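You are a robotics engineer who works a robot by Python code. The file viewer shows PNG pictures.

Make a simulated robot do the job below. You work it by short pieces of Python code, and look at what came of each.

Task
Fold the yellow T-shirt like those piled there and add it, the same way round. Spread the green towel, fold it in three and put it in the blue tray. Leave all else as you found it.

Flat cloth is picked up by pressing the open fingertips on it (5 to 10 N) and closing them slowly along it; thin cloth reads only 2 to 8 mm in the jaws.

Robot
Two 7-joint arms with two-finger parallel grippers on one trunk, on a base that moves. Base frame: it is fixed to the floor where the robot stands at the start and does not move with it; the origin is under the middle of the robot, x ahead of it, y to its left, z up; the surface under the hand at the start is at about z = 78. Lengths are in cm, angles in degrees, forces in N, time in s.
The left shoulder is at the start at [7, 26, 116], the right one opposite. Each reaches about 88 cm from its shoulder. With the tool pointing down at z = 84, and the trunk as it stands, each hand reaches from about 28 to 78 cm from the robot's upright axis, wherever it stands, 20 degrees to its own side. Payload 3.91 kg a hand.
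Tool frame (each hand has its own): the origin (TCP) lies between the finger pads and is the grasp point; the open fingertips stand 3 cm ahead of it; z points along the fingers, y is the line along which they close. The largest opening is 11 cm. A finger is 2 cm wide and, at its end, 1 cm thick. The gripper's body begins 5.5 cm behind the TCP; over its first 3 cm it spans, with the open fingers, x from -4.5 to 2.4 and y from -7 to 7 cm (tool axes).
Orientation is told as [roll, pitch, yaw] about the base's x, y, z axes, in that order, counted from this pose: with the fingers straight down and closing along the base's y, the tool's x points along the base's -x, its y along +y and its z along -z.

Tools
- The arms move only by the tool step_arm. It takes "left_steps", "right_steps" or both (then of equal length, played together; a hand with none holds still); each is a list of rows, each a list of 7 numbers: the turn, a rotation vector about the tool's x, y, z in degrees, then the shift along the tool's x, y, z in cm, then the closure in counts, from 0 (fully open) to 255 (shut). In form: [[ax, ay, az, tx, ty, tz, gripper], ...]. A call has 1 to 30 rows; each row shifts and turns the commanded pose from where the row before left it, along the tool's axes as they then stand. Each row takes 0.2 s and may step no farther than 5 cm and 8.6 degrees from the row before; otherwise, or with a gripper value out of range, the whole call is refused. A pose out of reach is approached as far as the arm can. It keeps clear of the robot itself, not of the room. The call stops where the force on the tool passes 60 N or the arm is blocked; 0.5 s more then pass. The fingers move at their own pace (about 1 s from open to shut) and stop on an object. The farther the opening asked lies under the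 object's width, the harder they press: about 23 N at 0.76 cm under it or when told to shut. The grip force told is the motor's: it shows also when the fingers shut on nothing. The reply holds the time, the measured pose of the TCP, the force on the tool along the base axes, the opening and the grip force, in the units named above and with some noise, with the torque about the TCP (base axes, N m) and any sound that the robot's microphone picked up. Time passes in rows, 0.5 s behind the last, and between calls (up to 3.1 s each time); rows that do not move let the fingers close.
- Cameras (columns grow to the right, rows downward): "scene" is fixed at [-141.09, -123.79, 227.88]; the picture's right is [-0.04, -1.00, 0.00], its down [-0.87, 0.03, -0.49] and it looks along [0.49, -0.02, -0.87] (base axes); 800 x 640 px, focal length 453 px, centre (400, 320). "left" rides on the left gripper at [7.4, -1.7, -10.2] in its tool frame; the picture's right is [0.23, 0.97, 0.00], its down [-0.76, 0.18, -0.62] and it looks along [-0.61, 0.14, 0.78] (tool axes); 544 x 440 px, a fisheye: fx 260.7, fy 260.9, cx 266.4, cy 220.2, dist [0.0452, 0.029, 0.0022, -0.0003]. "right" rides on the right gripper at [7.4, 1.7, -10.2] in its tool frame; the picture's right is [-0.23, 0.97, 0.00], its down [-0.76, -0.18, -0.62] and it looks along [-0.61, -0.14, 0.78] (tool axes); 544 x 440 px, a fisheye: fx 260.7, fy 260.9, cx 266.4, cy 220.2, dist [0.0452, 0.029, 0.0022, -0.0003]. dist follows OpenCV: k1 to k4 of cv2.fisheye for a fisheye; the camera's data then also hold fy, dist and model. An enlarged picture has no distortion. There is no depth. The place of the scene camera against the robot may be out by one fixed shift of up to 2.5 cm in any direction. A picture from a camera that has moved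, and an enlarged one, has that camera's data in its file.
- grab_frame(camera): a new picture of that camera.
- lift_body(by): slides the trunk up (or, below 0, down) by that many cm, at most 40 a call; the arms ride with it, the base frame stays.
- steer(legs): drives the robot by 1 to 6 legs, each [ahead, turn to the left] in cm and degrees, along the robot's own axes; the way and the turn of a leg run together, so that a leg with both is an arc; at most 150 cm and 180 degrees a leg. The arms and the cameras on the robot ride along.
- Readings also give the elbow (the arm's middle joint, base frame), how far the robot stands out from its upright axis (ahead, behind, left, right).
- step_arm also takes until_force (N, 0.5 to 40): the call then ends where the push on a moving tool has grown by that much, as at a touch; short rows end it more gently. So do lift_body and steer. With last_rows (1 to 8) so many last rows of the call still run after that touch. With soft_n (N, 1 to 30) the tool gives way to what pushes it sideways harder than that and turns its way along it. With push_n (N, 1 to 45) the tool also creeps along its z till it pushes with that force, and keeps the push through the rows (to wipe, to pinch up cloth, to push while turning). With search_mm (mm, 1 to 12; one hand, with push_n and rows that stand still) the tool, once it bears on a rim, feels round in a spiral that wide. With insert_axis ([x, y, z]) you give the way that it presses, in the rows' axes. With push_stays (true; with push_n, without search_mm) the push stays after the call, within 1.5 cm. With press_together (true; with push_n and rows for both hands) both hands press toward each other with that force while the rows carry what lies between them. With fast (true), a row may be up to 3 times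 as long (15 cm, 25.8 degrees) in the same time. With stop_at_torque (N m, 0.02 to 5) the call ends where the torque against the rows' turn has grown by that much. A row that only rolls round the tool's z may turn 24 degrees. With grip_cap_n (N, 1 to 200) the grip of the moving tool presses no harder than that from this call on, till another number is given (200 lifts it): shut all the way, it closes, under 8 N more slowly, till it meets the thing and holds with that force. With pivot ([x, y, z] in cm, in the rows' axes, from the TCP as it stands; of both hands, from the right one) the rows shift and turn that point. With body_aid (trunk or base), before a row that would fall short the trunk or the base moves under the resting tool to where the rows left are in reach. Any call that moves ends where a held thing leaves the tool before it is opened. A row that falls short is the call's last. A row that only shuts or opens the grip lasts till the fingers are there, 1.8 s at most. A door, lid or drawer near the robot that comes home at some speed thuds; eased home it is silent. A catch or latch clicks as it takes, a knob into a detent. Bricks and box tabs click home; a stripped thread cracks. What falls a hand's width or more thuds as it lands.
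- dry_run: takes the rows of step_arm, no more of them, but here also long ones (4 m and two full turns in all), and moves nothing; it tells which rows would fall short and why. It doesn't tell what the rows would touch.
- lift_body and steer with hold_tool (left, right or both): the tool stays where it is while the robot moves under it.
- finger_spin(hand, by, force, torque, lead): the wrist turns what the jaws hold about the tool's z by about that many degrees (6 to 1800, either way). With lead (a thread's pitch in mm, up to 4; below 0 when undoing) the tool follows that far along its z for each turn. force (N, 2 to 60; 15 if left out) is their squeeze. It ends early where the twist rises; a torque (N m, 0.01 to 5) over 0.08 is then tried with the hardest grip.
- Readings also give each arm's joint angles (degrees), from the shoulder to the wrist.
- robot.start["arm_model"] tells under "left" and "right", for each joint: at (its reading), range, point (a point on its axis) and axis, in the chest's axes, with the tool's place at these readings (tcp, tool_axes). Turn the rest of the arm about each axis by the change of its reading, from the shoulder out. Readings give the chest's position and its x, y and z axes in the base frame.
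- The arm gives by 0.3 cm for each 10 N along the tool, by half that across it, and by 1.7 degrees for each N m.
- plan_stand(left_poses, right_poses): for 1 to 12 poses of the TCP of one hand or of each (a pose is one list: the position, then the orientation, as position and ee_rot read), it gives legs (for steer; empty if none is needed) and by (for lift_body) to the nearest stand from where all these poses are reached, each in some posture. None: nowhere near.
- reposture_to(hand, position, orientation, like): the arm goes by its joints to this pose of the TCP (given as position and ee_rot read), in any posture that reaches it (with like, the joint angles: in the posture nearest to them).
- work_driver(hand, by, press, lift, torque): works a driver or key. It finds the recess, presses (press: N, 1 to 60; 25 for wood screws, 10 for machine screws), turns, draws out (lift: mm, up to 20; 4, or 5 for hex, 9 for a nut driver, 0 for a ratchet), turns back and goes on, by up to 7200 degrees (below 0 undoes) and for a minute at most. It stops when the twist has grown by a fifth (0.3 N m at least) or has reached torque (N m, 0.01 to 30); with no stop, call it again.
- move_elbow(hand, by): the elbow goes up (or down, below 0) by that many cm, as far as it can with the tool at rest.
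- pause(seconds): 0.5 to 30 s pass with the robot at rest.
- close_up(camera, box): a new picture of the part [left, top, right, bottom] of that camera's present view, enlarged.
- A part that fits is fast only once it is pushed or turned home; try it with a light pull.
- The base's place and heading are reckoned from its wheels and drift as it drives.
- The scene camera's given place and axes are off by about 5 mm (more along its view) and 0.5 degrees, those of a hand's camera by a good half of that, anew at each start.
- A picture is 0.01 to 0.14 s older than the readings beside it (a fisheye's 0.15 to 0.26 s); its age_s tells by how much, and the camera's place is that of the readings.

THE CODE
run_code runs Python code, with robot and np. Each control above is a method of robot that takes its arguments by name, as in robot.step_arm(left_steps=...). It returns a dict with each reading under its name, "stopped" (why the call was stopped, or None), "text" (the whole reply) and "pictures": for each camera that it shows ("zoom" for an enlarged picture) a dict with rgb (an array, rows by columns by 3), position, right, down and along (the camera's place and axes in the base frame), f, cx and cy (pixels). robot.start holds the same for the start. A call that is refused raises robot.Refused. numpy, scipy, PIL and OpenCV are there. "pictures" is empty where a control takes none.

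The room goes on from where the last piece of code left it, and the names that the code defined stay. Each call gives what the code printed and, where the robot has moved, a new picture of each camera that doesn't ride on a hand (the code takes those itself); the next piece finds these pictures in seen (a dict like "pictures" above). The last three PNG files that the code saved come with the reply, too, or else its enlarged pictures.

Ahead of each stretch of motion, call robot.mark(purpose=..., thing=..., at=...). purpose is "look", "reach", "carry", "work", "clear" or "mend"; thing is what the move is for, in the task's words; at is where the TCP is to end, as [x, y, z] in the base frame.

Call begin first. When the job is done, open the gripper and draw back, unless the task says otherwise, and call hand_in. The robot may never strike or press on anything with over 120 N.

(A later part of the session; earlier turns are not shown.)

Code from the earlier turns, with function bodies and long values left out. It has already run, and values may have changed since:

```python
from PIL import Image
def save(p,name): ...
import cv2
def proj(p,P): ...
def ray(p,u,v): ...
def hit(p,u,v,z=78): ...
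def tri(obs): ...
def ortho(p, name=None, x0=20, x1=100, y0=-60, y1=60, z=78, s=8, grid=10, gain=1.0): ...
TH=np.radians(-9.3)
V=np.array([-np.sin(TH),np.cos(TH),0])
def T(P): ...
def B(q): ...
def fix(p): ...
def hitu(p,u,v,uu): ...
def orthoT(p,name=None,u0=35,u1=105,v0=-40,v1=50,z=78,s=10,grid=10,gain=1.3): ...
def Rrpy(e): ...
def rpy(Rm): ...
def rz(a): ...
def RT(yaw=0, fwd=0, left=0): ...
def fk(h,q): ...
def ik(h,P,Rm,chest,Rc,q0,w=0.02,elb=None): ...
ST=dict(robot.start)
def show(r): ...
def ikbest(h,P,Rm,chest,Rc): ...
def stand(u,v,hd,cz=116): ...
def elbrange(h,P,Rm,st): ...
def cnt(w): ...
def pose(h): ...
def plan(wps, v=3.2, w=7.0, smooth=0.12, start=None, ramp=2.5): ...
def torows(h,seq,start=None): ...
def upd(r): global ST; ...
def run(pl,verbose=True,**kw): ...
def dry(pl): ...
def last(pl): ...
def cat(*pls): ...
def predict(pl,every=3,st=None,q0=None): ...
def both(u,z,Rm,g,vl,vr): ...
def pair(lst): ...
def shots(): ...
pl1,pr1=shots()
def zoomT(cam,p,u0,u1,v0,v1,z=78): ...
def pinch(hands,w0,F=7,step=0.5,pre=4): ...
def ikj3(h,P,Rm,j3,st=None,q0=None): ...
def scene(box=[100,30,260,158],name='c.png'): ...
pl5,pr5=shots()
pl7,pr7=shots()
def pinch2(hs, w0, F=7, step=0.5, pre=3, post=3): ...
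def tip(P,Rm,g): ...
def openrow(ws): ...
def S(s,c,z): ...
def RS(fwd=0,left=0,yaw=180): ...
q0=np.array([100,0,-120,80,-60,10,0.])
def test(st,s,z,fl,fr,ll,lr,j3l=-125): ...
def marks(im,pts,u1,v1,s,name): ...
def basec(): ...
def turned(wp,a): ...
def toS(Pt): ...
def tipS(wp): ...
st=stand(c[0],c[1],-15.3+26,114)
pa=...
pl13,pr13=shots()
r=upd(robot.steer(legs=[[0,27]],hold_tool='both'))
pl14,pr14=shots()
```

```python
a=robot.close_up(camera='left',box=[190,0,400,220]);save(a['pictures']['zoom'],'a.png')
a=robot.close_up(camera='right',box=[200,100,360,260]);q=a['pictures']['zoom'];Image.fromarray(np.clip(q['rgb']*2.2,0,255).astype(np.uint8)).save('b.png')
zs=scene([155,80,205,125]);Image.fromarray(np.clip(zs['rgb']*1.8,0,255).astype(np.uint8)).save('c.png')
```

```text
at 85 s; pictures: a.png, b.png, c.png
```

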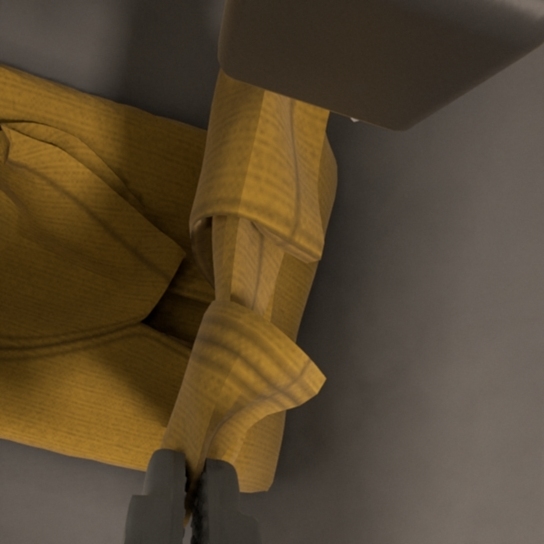

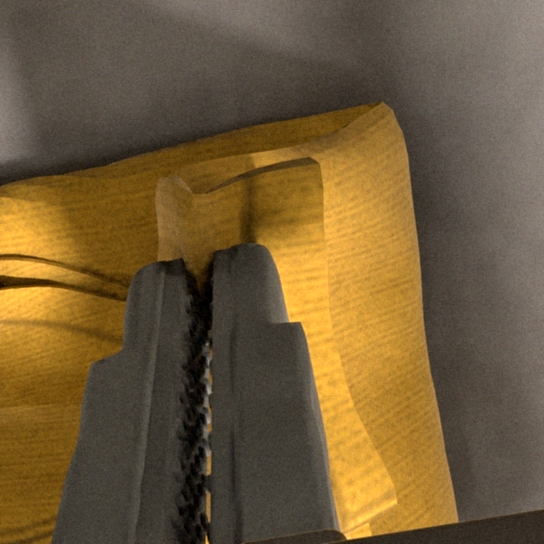

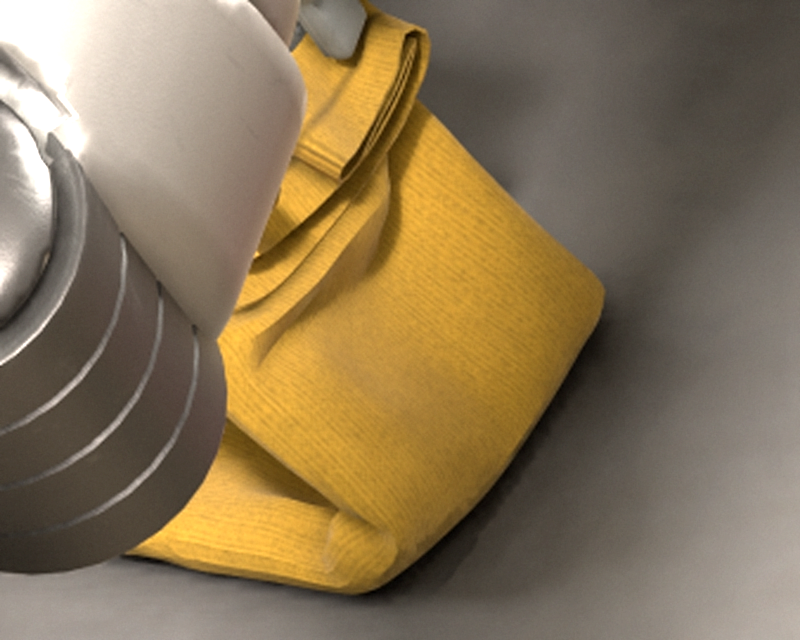

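```python
print('now',[toS(T(pose(h)[0]+3*pose(h)[1][:,2])) for h in ('left','right')])
pa=plan({'left':[tip(S(30,-6.2,88.8),RS(24,-6),0),tip(S(36,-5.95,84.5),RS(22,-11),0),tip(S(38,-5.9,81.4),RS(21,-14),0)],
         'right':[tip(S(30,7.25,88.8),RS(16,-6),0),tip(S(36,7.5,84.5),RS(15,-11),0),tip(S(38,7.55,81.4),RS(14,-14),0)]},v=1.5,smooth=.25)
pb=plan({'left':[tip(S(42.5,-5.9,81.6),RS(21,-4),2.4),tip(S(42,-6,86),RS(22,0),3)],'right':[tip(S(42.5,7.55,81.6),RS(14,-4),2.4),tip(S(42,7.5,86),RS(15,0),3)]},v=1,start=last(pa))
dry(pa);dry(cat(pa,pb));predict(cat(pa,pb),4)
```

```text
now [array([22.33, -6.35, 90.06]), array([22.58,  7.05, 89.88])]
15 rows: every row is in reach
25 rows: every row is in reach
l 0 [61.7 -4.  92.7] [ 116.  -20. -109.  102.  -64.   -7.   14.] err 0.0 elb [ 51.  17. 128.] wr [ 54.  -3. 110.]
l 4 [62.4  1.3 91.8] [ 113.   -9. -111.  110.  -59.  -11.    8.] err 0.0 elb [ 53.  25. 127.] wr [ 55.   4. 109.]
l 8 [63.2  6.5 89.4] [ 109.    2. -114.  113.  -53.  -15.   -2.] err 0.0 elb [ 53.  32. 125.] wr [ 56.  10. 107.]
l 12 [63.9 10.7 85.5] [ 103.   10. -118.  112.  -46.  -16.  -14.] err 0.0 elb [ 52.  38. 121.] wr [ 58.  16. 103.]
l 16 [64.2 12.8 84.2] [ 102.   12. -119.  112.  -45.  -17.  -16.] err 0.0 elb [ 52.  39. 120.] wr [ 58.  17. 102.]
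l 20 [64.4 15.4 85.7] [ 106.   10. -121.  113.  -52.  -16.  -10.] err 0.0 elb [ 52.  37. 123.] wr [ 58.  17. 103.]
l 24 [64.2 15.  88.8] [ 110.    7. -119.  115.  -56.  -14.   -5.] err 0.0 elb [ 52.  36. 126.] wr [ 57.  16. 106.]
r 0 [75.5 -5.2 92.7] [ 111.   18. -115.  102.  -71.   -1.   10.] err 0.0 elb [ 65. -26. 126.] wr [ 70.  -5. 111.]
r 4 [76.2 -0.  91.9] [ 109.    7. -116.   90.  -74.    4.   10.] err 0.0 elb [ 64. -19. 125.] wr [ 71.   2. 110.]
r 8 [77.   5.  89.5] [ 105.   -4. -119.   73.  -75.    9.    6.] err 0.0 elb [ 63. -11. 122.] wr [ 72.   8. 108.]
r 12 [77.6  9.3 85.6] [  99.  -17. -127.   51.  -76.   17.   -2.] err 0.0 elb [ 60.  -4. 118.] wr [ 73.  14. 104.]
r 16 [77.9 11.4 84.3] [  96.  -21. -131.   42.  -74.   20.   -5.] err 0.0 elb [ 59.  -2. 116.] wr [ 74.  15. 102.]
r 20 [78.1 14.  85.9] [  99.  -17. -124.   50.  -69.   15.   -2.] err 0.0 elb [ 60.  -4. 118.] wr [ 74.  15. 104.]
r 24 [78.  13.5 88.9] [ 103.  -12. -119.   58.  -69.   12.    1.] err 0.0 elb [ 61.  -7. 120.] wr [ 73.  14. 107.]
at 85 s; pictures: scene
```

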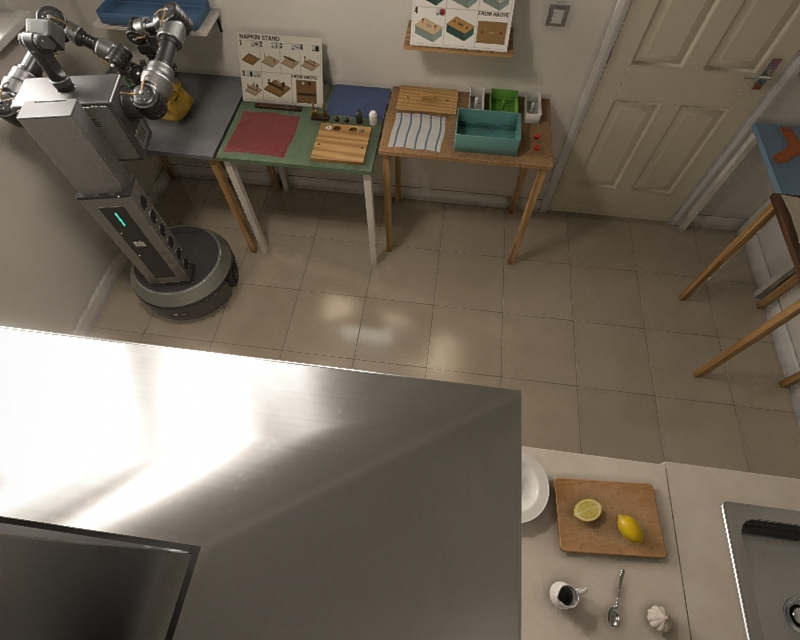

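```python
pa=plan({'left':[tip(S(30,-6.2,88.8),RS(24,-3),0),tip(S(36,-5.95,84.5),RS(21,-5),0),tip(S(38,-5.9,81.4),RS(20,-6),0)],
         'right':[tip(S(30,7.25,88.8),RS(16,-5),0),tip(S(36,7.5,84.5),RS(14,-10),0),tip(S(38,7.55,81.4),RS(12,-12),0)]},v=1.5,smooth=.25)
dry(pa);r=run(pa);print(r['stands out'])
pl15,pr15=shots()
orthoT(pl15,'a.png',55,85,-20,22,s=20,grid=2,z=79,gain=2);orthoT(pr15,'b.png',55,85,-20,22,s=20,grid=2,z=79,gain=2.5);zs=scene([140,60,220,124])
```

```text
15 rows: every row is in reach
left T [64.   11.24 84.14] rot [6.3, 19.9, 164.8] F [0.0, -0.1, 0.2] w 0.49 22.8 elbT [ 53.23  35.06 121.3 ] q [103.5, 5.8, -119.7, 110.2, -50.2, -15.6, -8.7]
right T [77.86 10.03 84.29] rot [12.0, 12.1, 164.8] F [0.0, -0.3, 0.5] w 0.4 23.1 elbT [ 59.1   -2.59 116.3 ] q [97.3, -20.1, -132.1, 44.8, -73.3, 22.8, -4.7]
t 88.3 stopped None base [15.95, -3.51, 3.4] chest [15.67, -3.74, 113.94] [("left joints allow a turn about the tool's z of", [170.0, -180.0]), ("right joints allow a turn about the tool's z of", [180.0, -180.0]), ('the left forearm leant on something, up to 7 N', '')]
[70.0, 28.0, 35.0, 33.0]
at 88 s; pictures: scene, a.png, b.png, c.png
```

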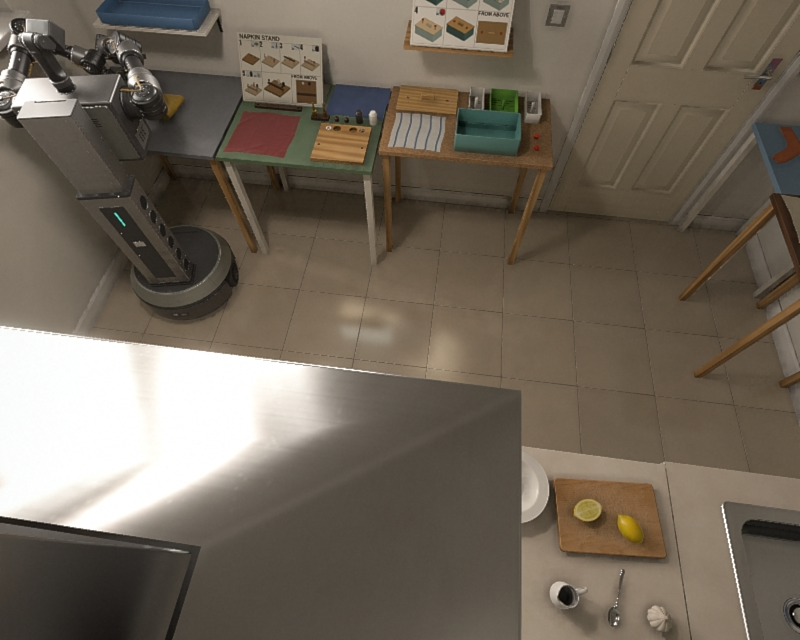

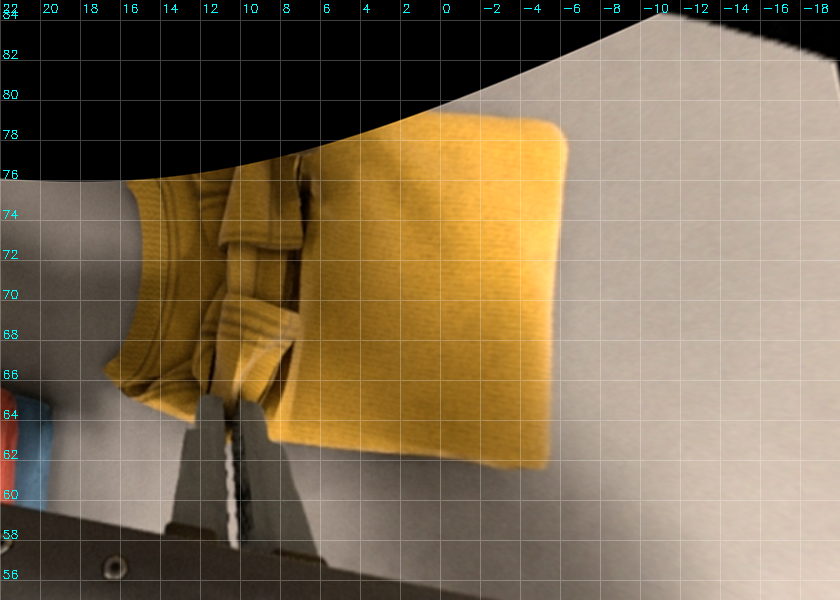

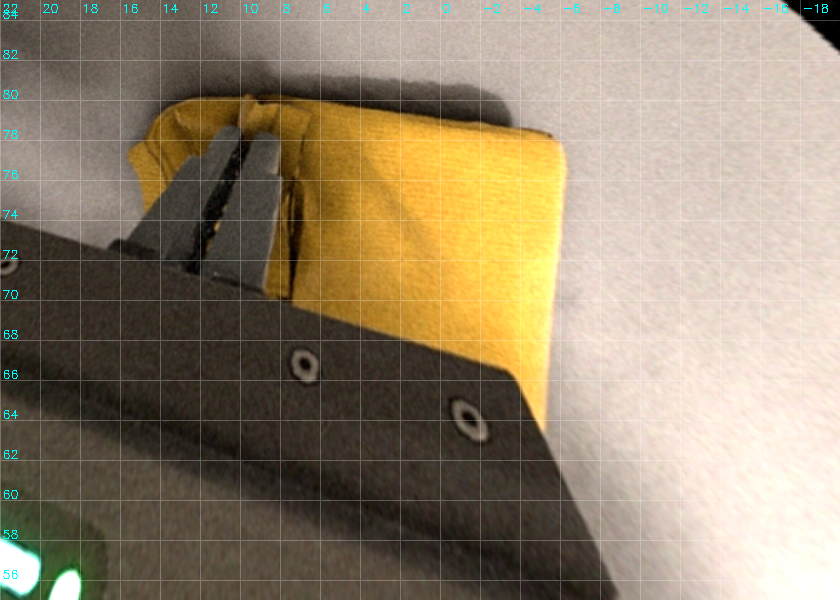

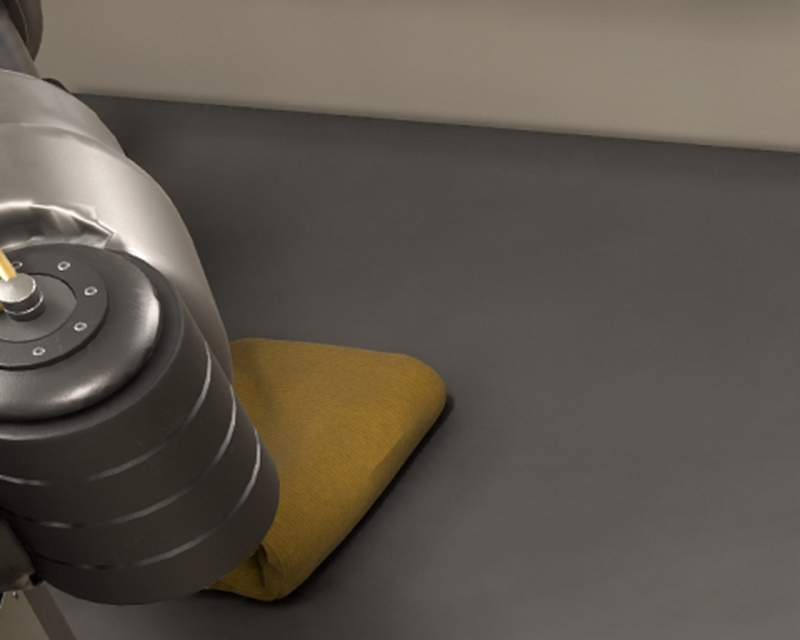

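```python
print(r['text'])
za=scene([0,0,160,128],'a.png')
save(pl15,'b.png');save(pr15,'c.png')
```

```text
time: 88.3
left_position: [64.98, 0.75, 84.14]
left_ee_rot: [6.3, 19.9, 164.8]
left_wrist_force: [0.0, -0.1, 0.2]
left_ft_torque: [0.03, 0.01, 0.03]
left_grip_width: 0.49
left_finger_force: 22.8
left_joint angles: [103.5, 5.8, -119.7, 110.2, -50.2, -15.6, -8.7]
left_elbow: [58.2, 26.0, 121.3]
right_position: [78.46, -2.68, 84.29]
right_ee_rot: [12.0, 12.1, 164.8]
right_wrist_force: [0.0, -0.3, 0.5]
right_ft_torque: [0.07, 0.04, 0.0]
right_grip_width: 0.4
right_finger_force: 23.1
right_joint angles: [97.3, -20.1, -132.1, 44.8, -73.3, 22.8, -4.7]
right_elbow: [57.9, -12.11, 116.3]
left joints allow a turn about the tool's z of: [170.0, -180.0]
right joints allow a turn about the tool's z of: [180.0, -180.0]
the left forearm leant on something, up to 7 N
trunk travel left (down, up): [-65.0, 29.0]
robot x, y, heading: [15.95, -3.51, 3.4]
stands out: [70.0, 28.0, 35.0, 33.0]
chest position: [15.67, -3.74, 113.94]
chest axes: [[0.9983, 0.0579, -0.0002], [-0.0579, 0.9983, 0.0005], [0.0002, -0.0005, 1.0]]
at 88 s; pictures: a.png, b.png, c.png
```

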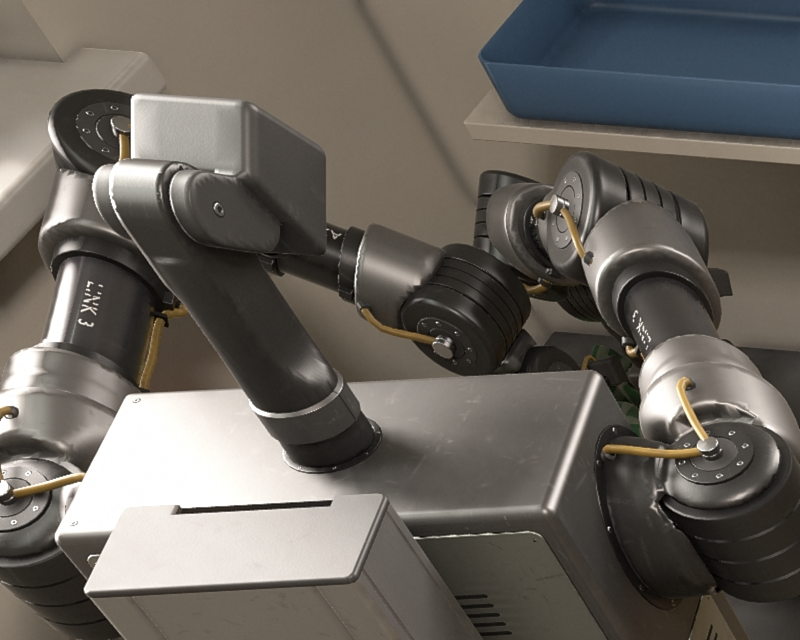

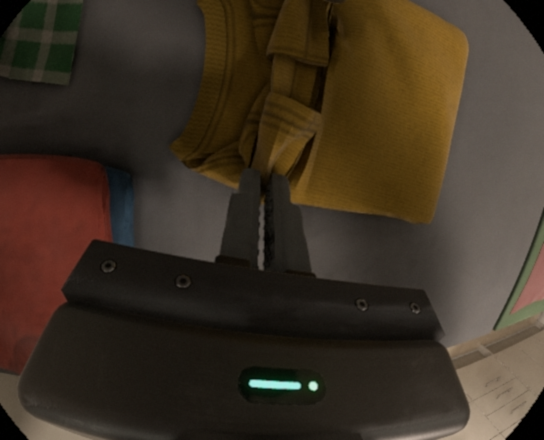

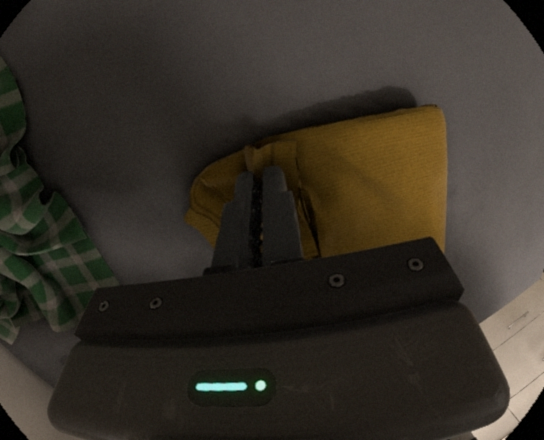

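```python
def hitv(p,u,v,vv):
    o,w=ray(p,u,v);return o+w*(vv-o@V)/(w@V)
for uv in [(85,48),(62,62),(143,52),(165,85),(0,215),(0,262),(0,0),(20,0)]:
    print(uv,[T(hitv(za,*uv,vv)) for vv in (47,44,41)])
def persp(p,name,eye_dir,up=(0,0,1),f=350,W=800,H=640,gain=1.5):
    a=B(np.array(eye_dir,float));a/=np.linalg.norm(a);rr=np.cross(a,np.array(up,float));rr/=np.linalg.norm(rr);dd=np.cross(a,rr)
    X,Y=np.meshgrid((np.arange(W)-W/2)/f,(np.arange(H)-H/2)/f)
    P=np.array(p['position'])+a+X[...,None]*rr+Y[...,None]*dd
    uv=proj(p,P).astype(np.float32);im=cv2.remap(p['rgb'],uv[...,0],uv[...,1],cv2.INTER_CUBIC)
    im=np.clip(im*gain,0,255).astype(np.uint8);Image.fromarray(im).save(name)
    return dict(rgb=im,position=np.array(p['position']),right=rr,down=dd,along=a,f=f,cx=W/2,cy=H/2)
w1=persp(pl5,'a.png',[0,1,-.1]);w2=persp(pr7,'b.png',[0,1,.2]);w3=persp(pl1,'c.png',[0.3,1,0.1])
```

```text
(85, 48) [array([ 70.35,  47.  , 122.5 ]), array([ 67.36,  44.  , 124.17]), array([ 64.37,  41.  , 125.83])]
(62, 62) [array([ 67.27,  47.  , 122.93]), array([ 64.32,  44.  , 124.59]), array([ 61.37,  41.  , 126.25])]
(143, 52) [array([ 75.8 ,  47.  , 119.48]), array([ 72.72,  44.  , 121.2 ]), array([ 69.64,  41.  , 122.91])]
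(165, 85) [array([ 75.82,  47.  , 116.75]), array([ 72.73,  44.  , 118.51]), array([ 69.65,  41.  , 120.26])]
(0, 215) [array([ 51.86,  47.  , 118.79]), array([ 49.16,  44.  , 120.51]), array([ 46.46,  41.  , 122.24])]
(0, 262) [array([ 48.83,  47.  , 116.63]), array([ 46.18,  44.  , 118.39]), array([ 43.53,  41.  , 120.15])]
(0, 0) [array([ 65.53,  47.  , 128.54]), array([ 62.62,  44.  , 130.11]), array([ 59.7 ,  41.  , 131.68])]
(20, 0) [array([ 67.35,  47.  , 127.67]), array([ 64.4 ,  44.  , 129.26]), array([ 61.46,  41.  , 130.84])]
at 88 s; pictures: a.png, b.png, c.png
```

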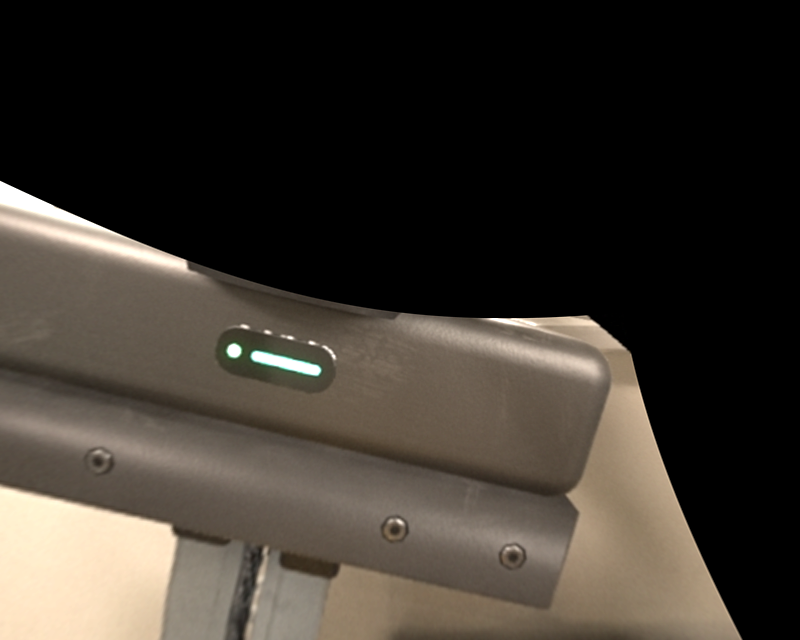

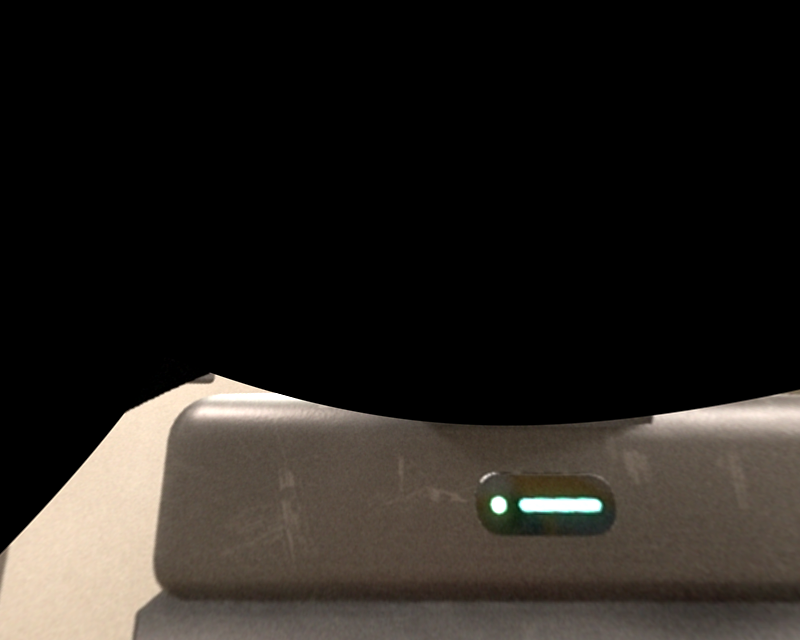

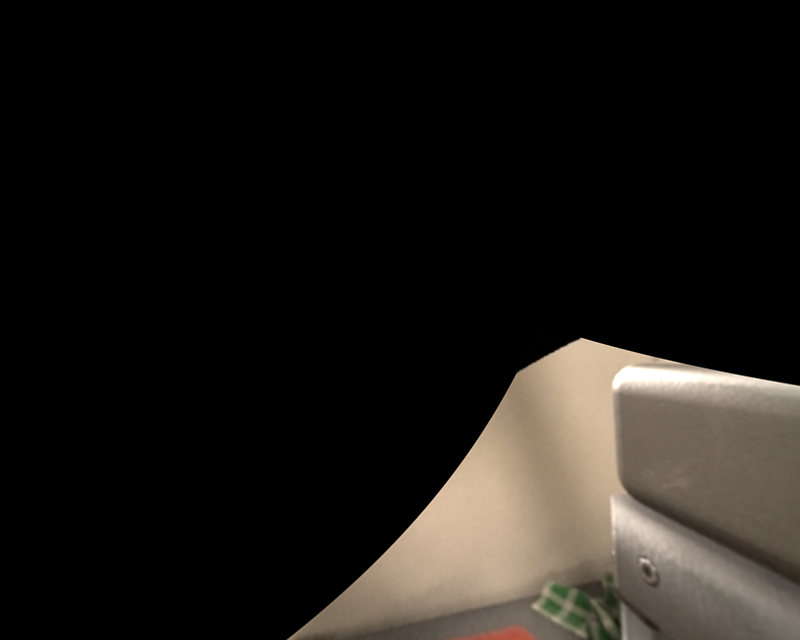

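```python
P,Rm=pose('left')
for j3 in (-120,-128,-135,-142,-147): print(ikj3('left',P,Rm,j3))
P2,Rm2,_=tip(S(42.5,-5.9,81.6),RS(20,4),0)
for j3 in (-120,-128,-135,-142,-147): print(ikj3('left',B(P2),Rm2,j3))
```

```text
(array([ 104.,    6., -120.,  110.,  -50.,  -16.,   -9.]), np.float64(0.0), array([ 53.,  35., 121.]))
(array([ 109.,    2., -128.,  111.,  -41.,  -14.,   -6.]), np.float64(0.0), array([ 53.,  33., 124.]))
(array([ 113.,   -2., -135.,  111.,  -33.,  -12.,   -3.]), np.float64(0.0), array([ 53.,  30., 127.]))
(array([ 117.,   -6., -142.,  112.,  -25.,  -11.,   -1.]), np.float64(0.0), array([ 52.,  28., 129.]))
(array([ 119.,  -10., -147.,  112.,  -19.,  -11.,    1.]), np.float64(0.0), array([ 52.,  25., 130.]))
(array([ 104.,    4., -120.,  110.,  -60.,  -16.,   -5.]), np.float64(0.0), array([ 53.,  34., 122.]))
(array([ 110.,    1., -128.,  111.,  -52.,  -14.,   -2.]), np.float64(0.0), array([ 53.,  32., 125.]))
(array([ 114.,   -3., -135.,  111.,  -43.,  -12.,   -0.]), np.float64(0.0), array([ 53.,  29., 127.]))
(array([ 118.,   -7., -142.,  112.,  -35.,  -11.,    3.]), np.float64(0.0), array([ 52.,  27., 129.]))
(array([ 120.,  -11., -147.,  112.,  -29.,  -10.,    5.]), np.float64(0.0), array([ 51.,  24., 130.]))
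at 88 s; pictures: none, as the robot has not moved
```

```python
robot.mark(purpose='mend',thing='left elbow off the window sill',at=list(map(float,pose('left')[0])))
r=upd(robot.move_elbow(hand='left',by=5.5));show(r)
robot.mark(purpose='clear',thing='yellow T-shirt',at=list(map(float,B(S(40,-6,90)))))
po=openrow({'left':2.2,'right':2.2})
pb=plan({'left':[tip(S(40,-5.9,81.7),RS(20,-2),2.6),tip(S(43,-5.9,82.3),RS(20,3),2.6)],'right':[tip(S(40,7.55,81.7),RS(12,-8),2.6),tip(S(43,7.55,82.3),RS(12,-2),2.6)]},v=0.9,start=last(po),ramp=1.5)
pc=plan({'left':[tip(S(42.5,-6,86),RS(21,4),3.5),tip(S(34,-6,88),RS(22,2),4)],'right':[tip(S(42.5,7.5,86),RS(13,2),3.5),tip(S(34,7.5,88),RS(14,0),4)]},v=2.5,start=last(pb),smooth=.25,ramp=1.5)
pp_=cat(po,pb,pc);dry(pp_);predict({'left':pp_['left']},3)
```

```text
left T [63.99 11.3  84.17] rot [6.3, 19.9, 164.9] F [0.3, -0.4, -0.1] w 0.49 22.9 elbT [ 52.66  30.51 126.6 ] q [112.8, -1.5, -134.7, 111.2, -33.6, -12.5, -3.4]
right T [77.8  10.15 84.3 ] rot [12.0, 12.1, 164.8] F [0.2, -0.3, 0.3] w 0.4 23.1 elbT [ 59.19  -2.57 116.4 ] q [97.3, -20.1, -132.0, 45.0, -73.2, 22.6, -4.5]
t 89.5 stopped None base [15.95, -3.51, 3.4] chest [15.69, -3.65, 114.02] [('the left forearm leant on something, up to 13 N', '')]
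13 rows: every row is in reach
l 0 [64.  11.3 84.2] [ 113.   -2. -135.  111.  -34.  -12.   -3.] err 0.0 elb [ 53.  31. 127.] wr [ 58.  14. 102.]
l 3 [64.3 13.5 84.6] [ 115.   -3. -136.  112.  -37.  -12.   -2.] err 0.0 elb [ 52.  30. 128.] wr [ 58.  15. 102.]
l 6 [64.5 15.8 85.1] [ 116.   -3. -137.  112.  -39.  -11.   -0.] err 0.0 elb [ 52.  30. 129.] wr [ 58.  15. 103.]
l 9 [64.  12.7 89.4] [ 122.   -6. -133.  114.  -42.   -8.    5.] err 0.0 elb [ 51.  27. 132.] wr [ 57.  12. 107.]
l 12 [63.4  6.9 90.8] [ 123.  -12. -128.  111.  -44.   -5.   10.] err 0.0 elb [ 50.  23. 133.] wr [ 56.   7. 108.]
at 89 s; pictures: scene
```

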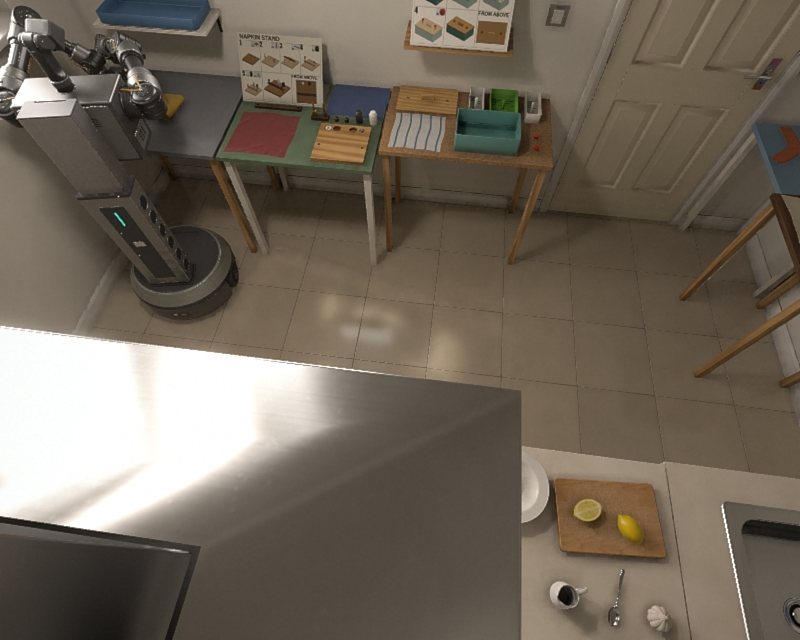

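```python
r=upd(robot.pause(seconds=0.5));show(r)
za=scene([0,0,160,128],'a.png')
```

```text
left T [64.   11.26 84.18] rot [6.3, 19.9, 164.9] F [0.3, -0.2, 0.1] w 0.49 23.7 elbT [ 52.66  30.51 126.6 ] q [112.8, -1.5, -134.7, 111.2, -33.7, -12.5, -3.4]
right T [77.79 10.11 84.3 ] rot [12.0, 12.1, 164.8] F [0.3, -0.3, 0.1] w 0.4 22.7 elbT [ 59.09  -2.58 116.4 ] q [97.2, -20.1, -132.0, 45.0, -73.2, 22.6, -4.5]
t 90.0 stopped None base [15.95, -3.51, 3.4] chest [15.68, -3.67, 114.02] [('left_mean force', [0.31, -0.33, -0.08]), ('right_mean force', [0.28, -0.34, 0.26])]
at 90 s; pictures: scene, a.png
```

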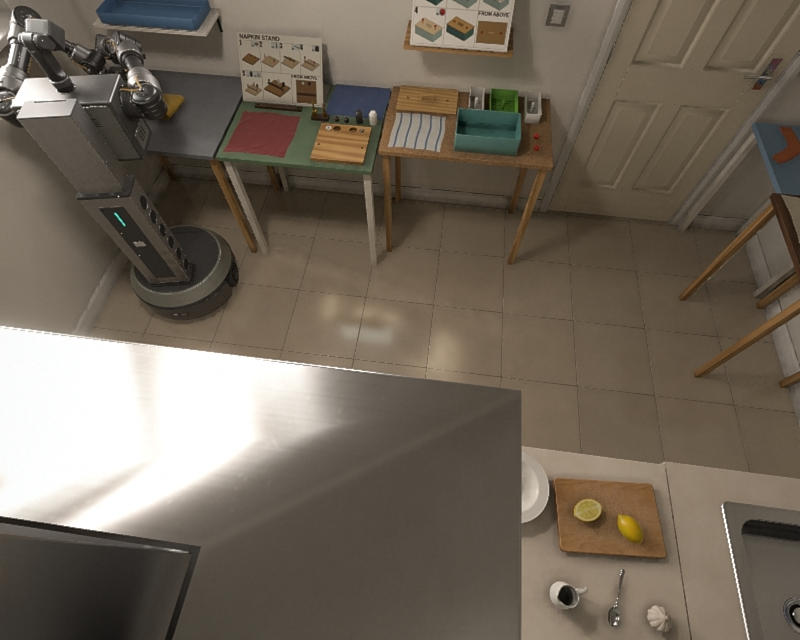

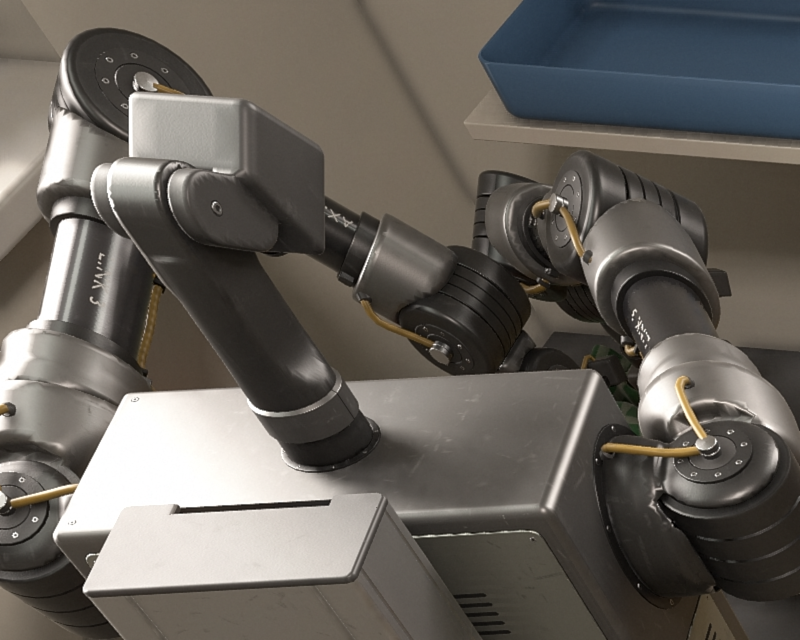

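```python
po=openrow({'left':2.2,'right':2.2})
pb=plan({'left':[tip(S(40,-5.9,81.7),RS(20,0),2.6),tip(S(43,-5.9,82.3),RS(20,7),2.6)],'right':[tip(S(40,7.55,81.7),RS(12,-7),2.6),tip(S(43,7.55,82.3),RS(12,1),2.6)]},v=0.9,start=last(po),ramp=1.5)
pc=plan({'left':[tip(S(42.5,-6,86),RS(21,7),3.5),tip(S(33,-6,88),RS(22,2),4)],'right':[tip(S(42.5,7.5,86),RS(13,4),3.5),tip(S(33,7.5,88),RS(14,0),4)]},v=2.5,start=last(pb),smooth=.25,ramp=1.5)
pp_=cat(po,pb,pc);dry(pp_);run(pp_)
pl16,pr16=shots()
orthoT(pl16,'a.png',55,85,-20,22,s=20,grid=2,z=79,gain=2);orthoT(pr16,'b.png',55,85,-20,22,s=20,grid=2,z=79,gain=2.5);save(pl16,'c.png')
```

```text
13 rows: every row is in reach
left T [63.25  5.83 90.73] rot [-2.2, 22.3, 164.4] F [0.0, 0.1, -0.1] w 4.09 0.0 elbT [ 51.97  24.83 129.2 ] q [116.5, -8.9, -118.6, 109.8, -56.2, -7.3, 8.1]
right T [77.12  4.49 90.92] rot [0.0, 13.8, 164.3] F [0.3, -0.1, 0.1] w 4.1 0.0 elbT [ 64.18 -16.34 123.9 ] q [107.1, 3.3, -116.2, 81.4, -69.2, 6.9, 6.9]
t 93.9 stopped None base [15.95, -3.51, 3.4] chest [15.66, -3.71, 113.97] [("left joints allow a turn about the tool's z of", [170.0, -170.0]), ("right joints allow a turn about the tool's z of", [170.0, -190.0])]
at 94 s; pictures: scene, a.png, b.png, c.png
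```

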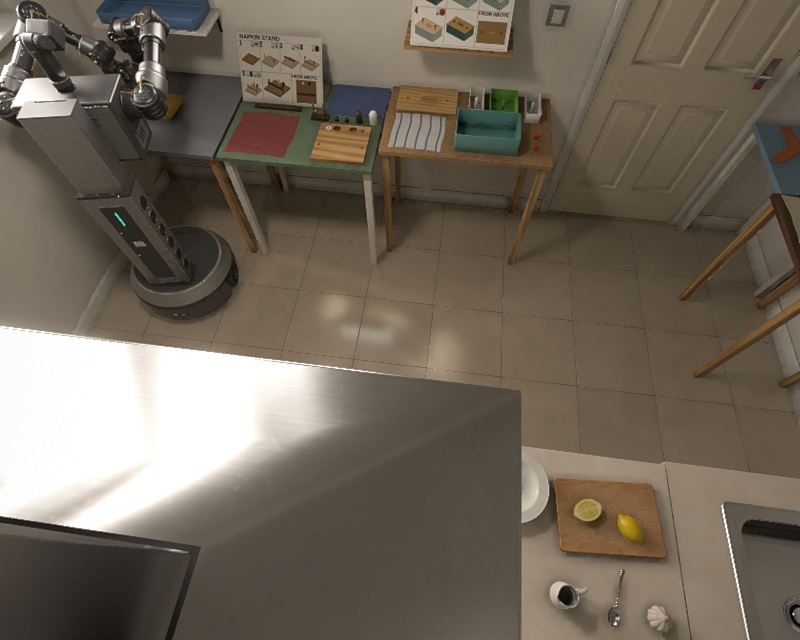

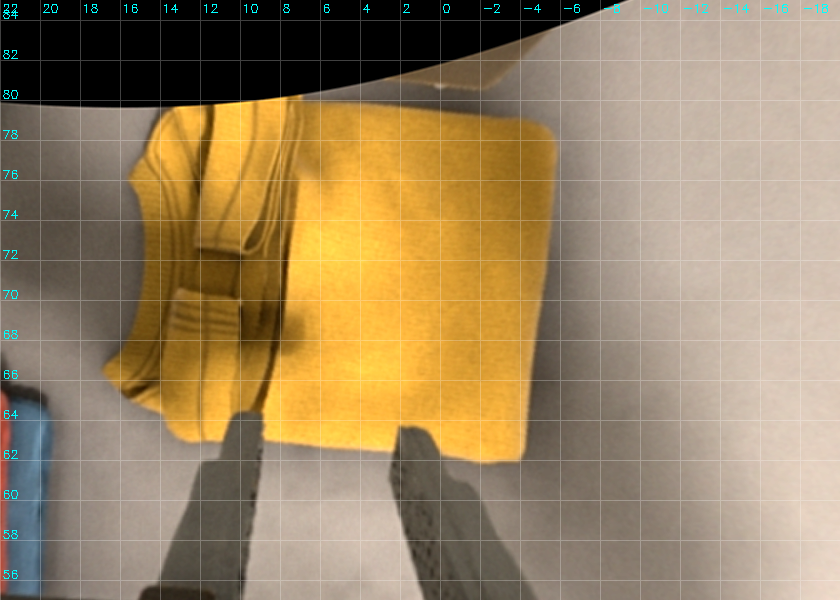

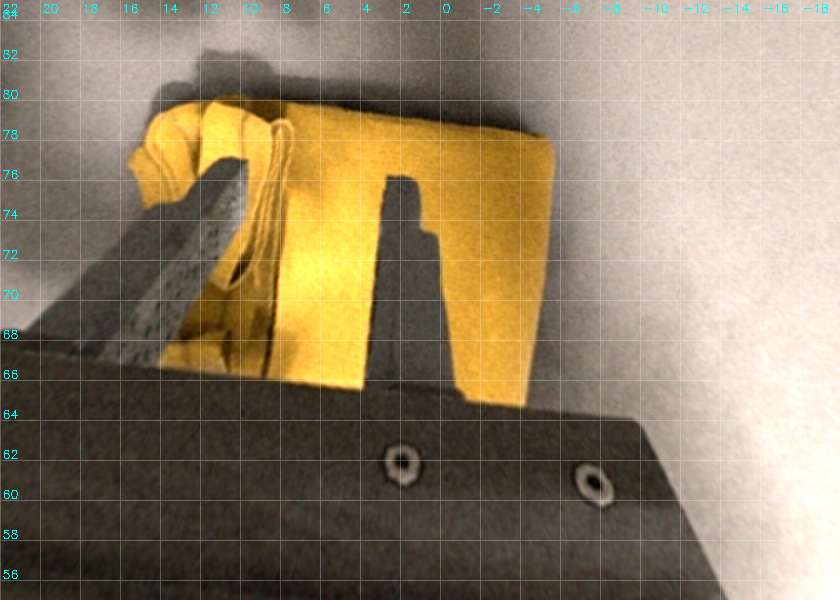

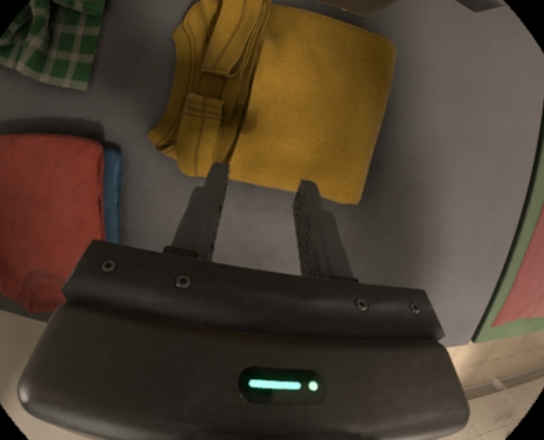

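```python
zl=zoomT('left',pl16,60,81,4,18,80);Image.fromarray(np.clip(zl['rgb']*1.6,0,255).astype(np.uint8)).save('a.png')
zr=zoomT('right',pr16,66,82,2,17,80);Image.fromarray(np.clip(zr['rgb']*2.4,0,255).astype(np.uint8)).save('b.png')
zs=scene([150,85,200,125])
```

```text
at 94 s; pictures: a.png, b.png, c.png
```

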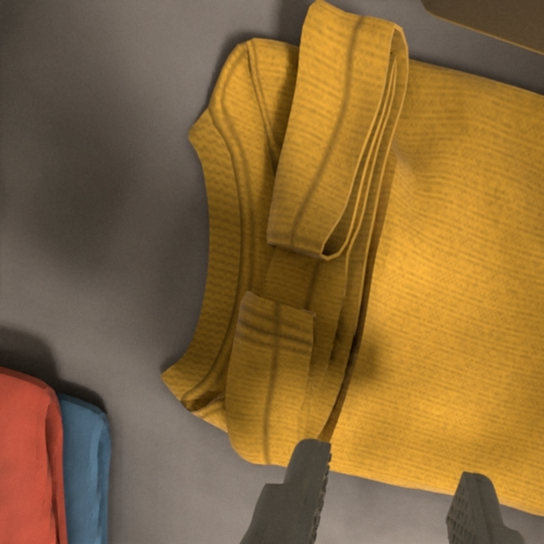

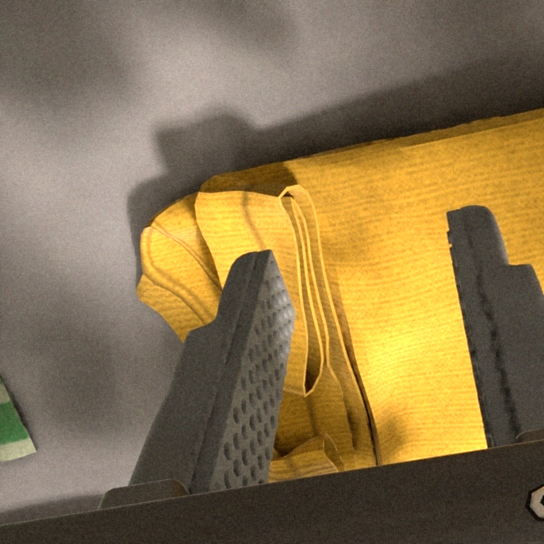

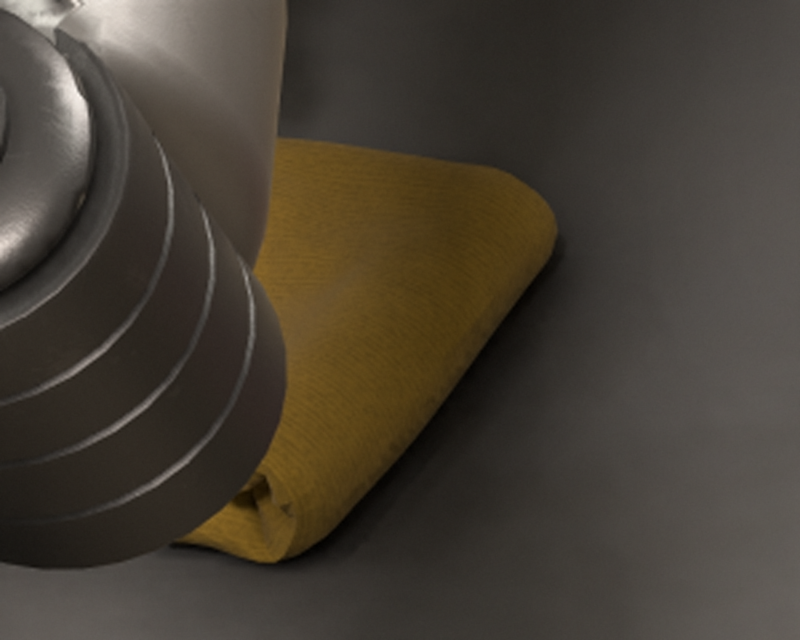

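```python
def chestpose(st,x,y,z,yaw=0,fwd=0):
    ch,Rc=st
    return (list(T(ch+Rc@np.array([x,y,z]))),Rc@rz(-np.degrees(TH))@RT(yaw,fwd))
c=T(basec())
for hd,cz in ((33,120),(37,120),(37,126)):
    st=stand(c[0],c[1],hd,cz);print('heading',hd,cz)
    for P,Rm,_ in [tip([42.5,28.7,104],RT(90,-15),0),tip([55,28.7,94],RT(90,-25),0),tip([65.5,28.7,84],RT(90,-30),0),tip([65.5,28.7,84],RT(90,-40),0),tip([69,28.7,87],RT(90,-25),0)]:
        print(' R',np.round(P),*ikj3('right',B(P),Rm,-115,st,q0))
    for xyz in [(27,12,-28),(25,14,-32),(24,18,-34)]:
        P,Rm=chestpose(st,*xyz,yaw=10)
        print(' L',np.round(P),*ikj3('left',B(P),Rm,-120,st,np.array([110,10,-120,130,-60,0,-100.])),ikj3('left',B(P),Rm,-100,st,np.array([110,10,-120,130,-60,0,-100.]))[2])
```

```text
heading 33 120
 R [ 43.  29. 107.] [ 128.  -10. -115.   98.  -37.   41.  153.] 0.0 [ 56.   5. 142.]
 R [56. 29. 97.] [ 104.   -1. -115.   78.  -56.   42.  119.] 0.0 [ 65.   4. 128.]
 R [67. 29. 87.] [  89.  -11. -137.   35.  -57.   67.   90.] 0.1 [ 62.   9. 117.]
 R [67. 29. 86.] [  87.  -10. -147.   32.  -31.   82.  110.] 0.3 [ 63.   8. 116.]
 R [70. 29. 90.] [  94.  -11. -142.   35.  -55.   68.   92.] 0.1 [ 62.   9. 120.]
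 L [32. 24. 92.] [ 129.  -18. -147.  144.  -16.  -14. -132.] 1.8 [ 40.  30. 140.] [ 40.  30. 140.]
 L [30. 24. 88.] [ 115.  -15. -147.  144.  -26.  -23. -130.] 2.6 [ 43.  33. 133.] [ 43.  33. 133.]
 L [27. 27. 86.] [ 105.   -4. -147.  144.  -36.  -29. -136.] 3.9 [ 41.  42. 127.] [ 41.  42. 127.]
heading 37 120
 R [ 43.  29. 107.] [ 128.   -5. -115.  102.  -38.   38.  155.] 0.0 [ 58.   6. 142.]
 R [56. 29. 97.] [ 105.    5. -115.   84.  -54.   39.  122.] 0.0 [ 67.   4. 129.]
 R [67. 29. 87.] [  87.   -5. -123.   33.  -76.   55.   76.] 0.0 [ 64.  10. 116.]
 R [67. 29. 86.] [  88.   -4. -141.   37.  -46.   77.   98.] 0.1 [ 65.   9. 117.]
 R [70. 29. 90.] [  92.   -5. -129.   34.  -73.   57.   78.] 0.1 [ 64.  10. 119.]
 L [31. 25. 92.] [ 129.  -18. -147.  144.  -16.  -14. -132.] 1.8 [ 37.  31. 140.] [ 37.  31. 140.]
 L [28. 25. 88.] [ 115.  -15. -147.  144.  -26.  -23. -130.] 2.6 [ 40.  35. 133.] [ 40.  35. 133.]
 L [25. 28. 86.] [ 105.   -4. -147.  144.  -36.  -29. -136.] 3.9 [ 38.  43. 127.] [ 38.  43. 127.]
heading 37 126
 R [ 43.  29. 107.] [ 119.   -6. -115.  103.  -42.   30.  153.] 0.0 [ 60.   8. 143.]
 R [56. 29. 97.] [  97.    4. -115.   81.  -55.   34.  118.] 0.0 [ 68.   5. 130.]
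 R [67. 29. 87.] [  82.   -7. -133.   31.  -61.   60.   85.] 0.1 [ 63.  10. 119.]
 R [67. 29. 86.] [  80.   -6. -147.   29.  -32.   79.  106.] 0.2 [ 63.   9. 117.]
 R [70. 29. 90.] [  86.   -7. -135.   31.  -62.   60.   84.] 0.1 [ 63.  10. 121.]
 L [31. 25. 98.] [ 129.  -18. -147.  144.  -16.  -14. -132.] 1.8 [ 37.  31. 146.] [ 37.  31. 146.]
 L [28. 25. 94.] [ 115.  -15. -147.  144.  -26.  -23. -130.] 2.6 [ 40.  35. 139.] [ 40.  35. 139.]
 L [25. 28. 92.] [ 105.   -4. -147.  144.  -36.  -29. -136.] 3.9 [ 38.  43. 133.] [ 38.  43. 133.]
at 94 s; pictures: none, as the robot has not moved
```

```python
st1=stand(c[0],c[1],12.7,114);st2=stand(c[0],c[1],36,120)
ql=np.array([140,10,-110,130,-60,30,-100.])
for xyz,fw in [((32,10,0),0),((32,10,8),0),((34,8,10),15),((36,8,16),30),((32,14,14),10),((38,10,22),45),((30,10,20),0)]:
    P,Rm=chestpose(st2,*xyz,yaw=20,fwd=fw)
    q,e,el=ikj3('left',B(P),Rm,-105,st2,ql);pts=fk('left',q)[2]
    print(xyz,fw,np.round(P),q,e,'elb36',el,'wr36',np.round(T(st2[1]@pts[5]+st2[0])),'elb12',np.round(T(st1[1]@pts[3]+st1[0])))
```

```text
(32, 10, 0) 0 [ 36.  26. 120.] [ 151.   18. -105.  130.  -52.   47. -129.] 0.0 elb36 [ 16.  42. 152.] wr36 [ 36.  26. 139.] elb12 [ 34.  39. 146.]
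(32, 10, 8) 0 [ 36.  26. 128.] [ 159.   18. -105.  119.  -58.   60. -140.] 0.0 elb36 [ 13.  40. 154.] wr36 [ 36.  26. 147.] elb12 [ 29.  38. 148.]
(34, 8, 10) 15 [ 39.  26. 130.] [ 165.   15. -105.  118.  -59.   50. -139.] 0.0 elb36 [ 11.  36. 156.] wr36 [ 35.  23. 149.] elb12 [ 26.  35. 150.]
(36, 8, 16) 30 [ 41.  27. 136.] [ 170.   14. -104.  114.  -67.   44. -147.] 0.0 elb36 [  9.  33. 157.] wr36 [ 33.  22. 152.] elb12 [ 23.  34. 151.]
(32, 14, 14) 10 [ 34.  29. 134.] [ 168.   22. -105.  116.  -71.   61. -154.] 0.0 elb36 [  7.  38. 155.] wr36 [ 31.  27. 153.] elb12 [ 23.  39. 149.]
(38, 10, 22) 45 [ 41.  30. 142.] [ 170.   16.  -98.  111.  -80.   32. -155.] 0.0 elb36 [  8.  34. 157.] wr36 [ 30.  22. 155.] elb12 [ 22.  35. 151.]
(30, 10, 20) 0 [ 35.  25. 140.] [ 170.   11. -108.   98.  -84.   77. -172.] 1.1 elb36 [ 10.  32. 157.] wr36 [ 34.  25. 158.] elb12 [ 24.  32. 151.]
at 94 s; pictures: none, as the robot has not moved
```

```python
for uv in [(275,562),(262,465),(300,520),(232,495),(180,545)]: print(uv,T(hitu(zs,*uv,62.2)))
for uv in [(556,232),(500,168),(400,155),(285,140)]: print('far',uv,T(hitu(zs,*uv,78.5)))
hd0=ST['robot x, y, heading'][2]+9.3;HD=36
def back(wp): return turned(wp,hd0-HD)
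parkL=([33,25.5,91],RT(30,0),1.0)
for R_ in [tip([45.5,28.7,104],RT(90,-30),0),tip([45.5,28.7,104],RT(90,-20),0),tip([65.5,28.7,84],RT(90,-30),0)]:
    pl_=plan({'left':[back(parkL),back(parkL)],'right':[tip([55,0,103],RT(130,0),0),back(R_)]})
    dry(pl_)
print(back(parkL)[0],rpy(back(parkL)[1]))
st2=stand(c[0],c[1],36,114)
for j3 in (-130,-115,-100): print(ikj3('left',B(parkL[0]),parkL[1],j3,st2,np.array([110,10,-120,130,-60,0,-100.])))
```

```text
(275, 562) [62.2  -2.93 78.77]
(262, 465) [62.2  -4.17 82.31]
(300, 520) [62.2  -4.5  80.41]
(232, 495) [62.2  -2.65 81.12]
(180, 545) [62.2  -0.01 79.1 ]
far (556, 232) [78.5  -6.17 79.04]
far (500, 168) [78.5  -5.24 81.2 ]
far (400, 155) [78.5  -2.   81.37]
far (285, 140) [78.5   1.73 81.58]
36 rows: left hand would fall short: row 13, 14, 15, 16, 17, 18 (row 13: joint 4 at its end (1 is at the shoulder); short by 1.1 cm and 6.0 degrees; the last pose is in reach with the trunk moved by 5.0 cm; with body_aid the robot looks for a place from which the rows are in reach)
35 rows: left hand would fall short: row 13, 14, 15, 16, 17, 18 (row 13: joint 3, 4 at its end (1 is at the shoulder); short by 0.5 cm and 4.0 degrees; the last pose is in reach with the trunk moved by 5.0 cm; with body_aid the robot looks for a place from which the rows are in reach)
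36 rows: left hand would fall short: row 13, 14, 15, 16, 17, 18 (row 13: joint 4 at its end (1 is at the shoulder); short by 1.1 cm and 6.0 degrees; the last pose is in reach with the trunk moved by 5.0 cm; with body_aid the robot looks for a place from which the rows are in reach)
[np.float64(42.07564800789153), np.float64(16.745490755725037), np.float64(90.99999999999999)] [ 0.   0.  -2.6]
(array([ 141.,  -15., -147.,  144.,  -10.,   -3., -151.]), np.float64(1.2), array([ 33.,  30., 141.]))
(array([ 139.,  -12., -144.,  144.,  -15.,   -3., -150.]), np.float64(1.2), array([ 33.,  32., 140.]))
(array([ 137.,   -9., -140.,  144.,  -21.,   -3., -148.]), np.float64(1.2), array([ 33.,  34., 139.]))
at 94 s; pictures: scene
```

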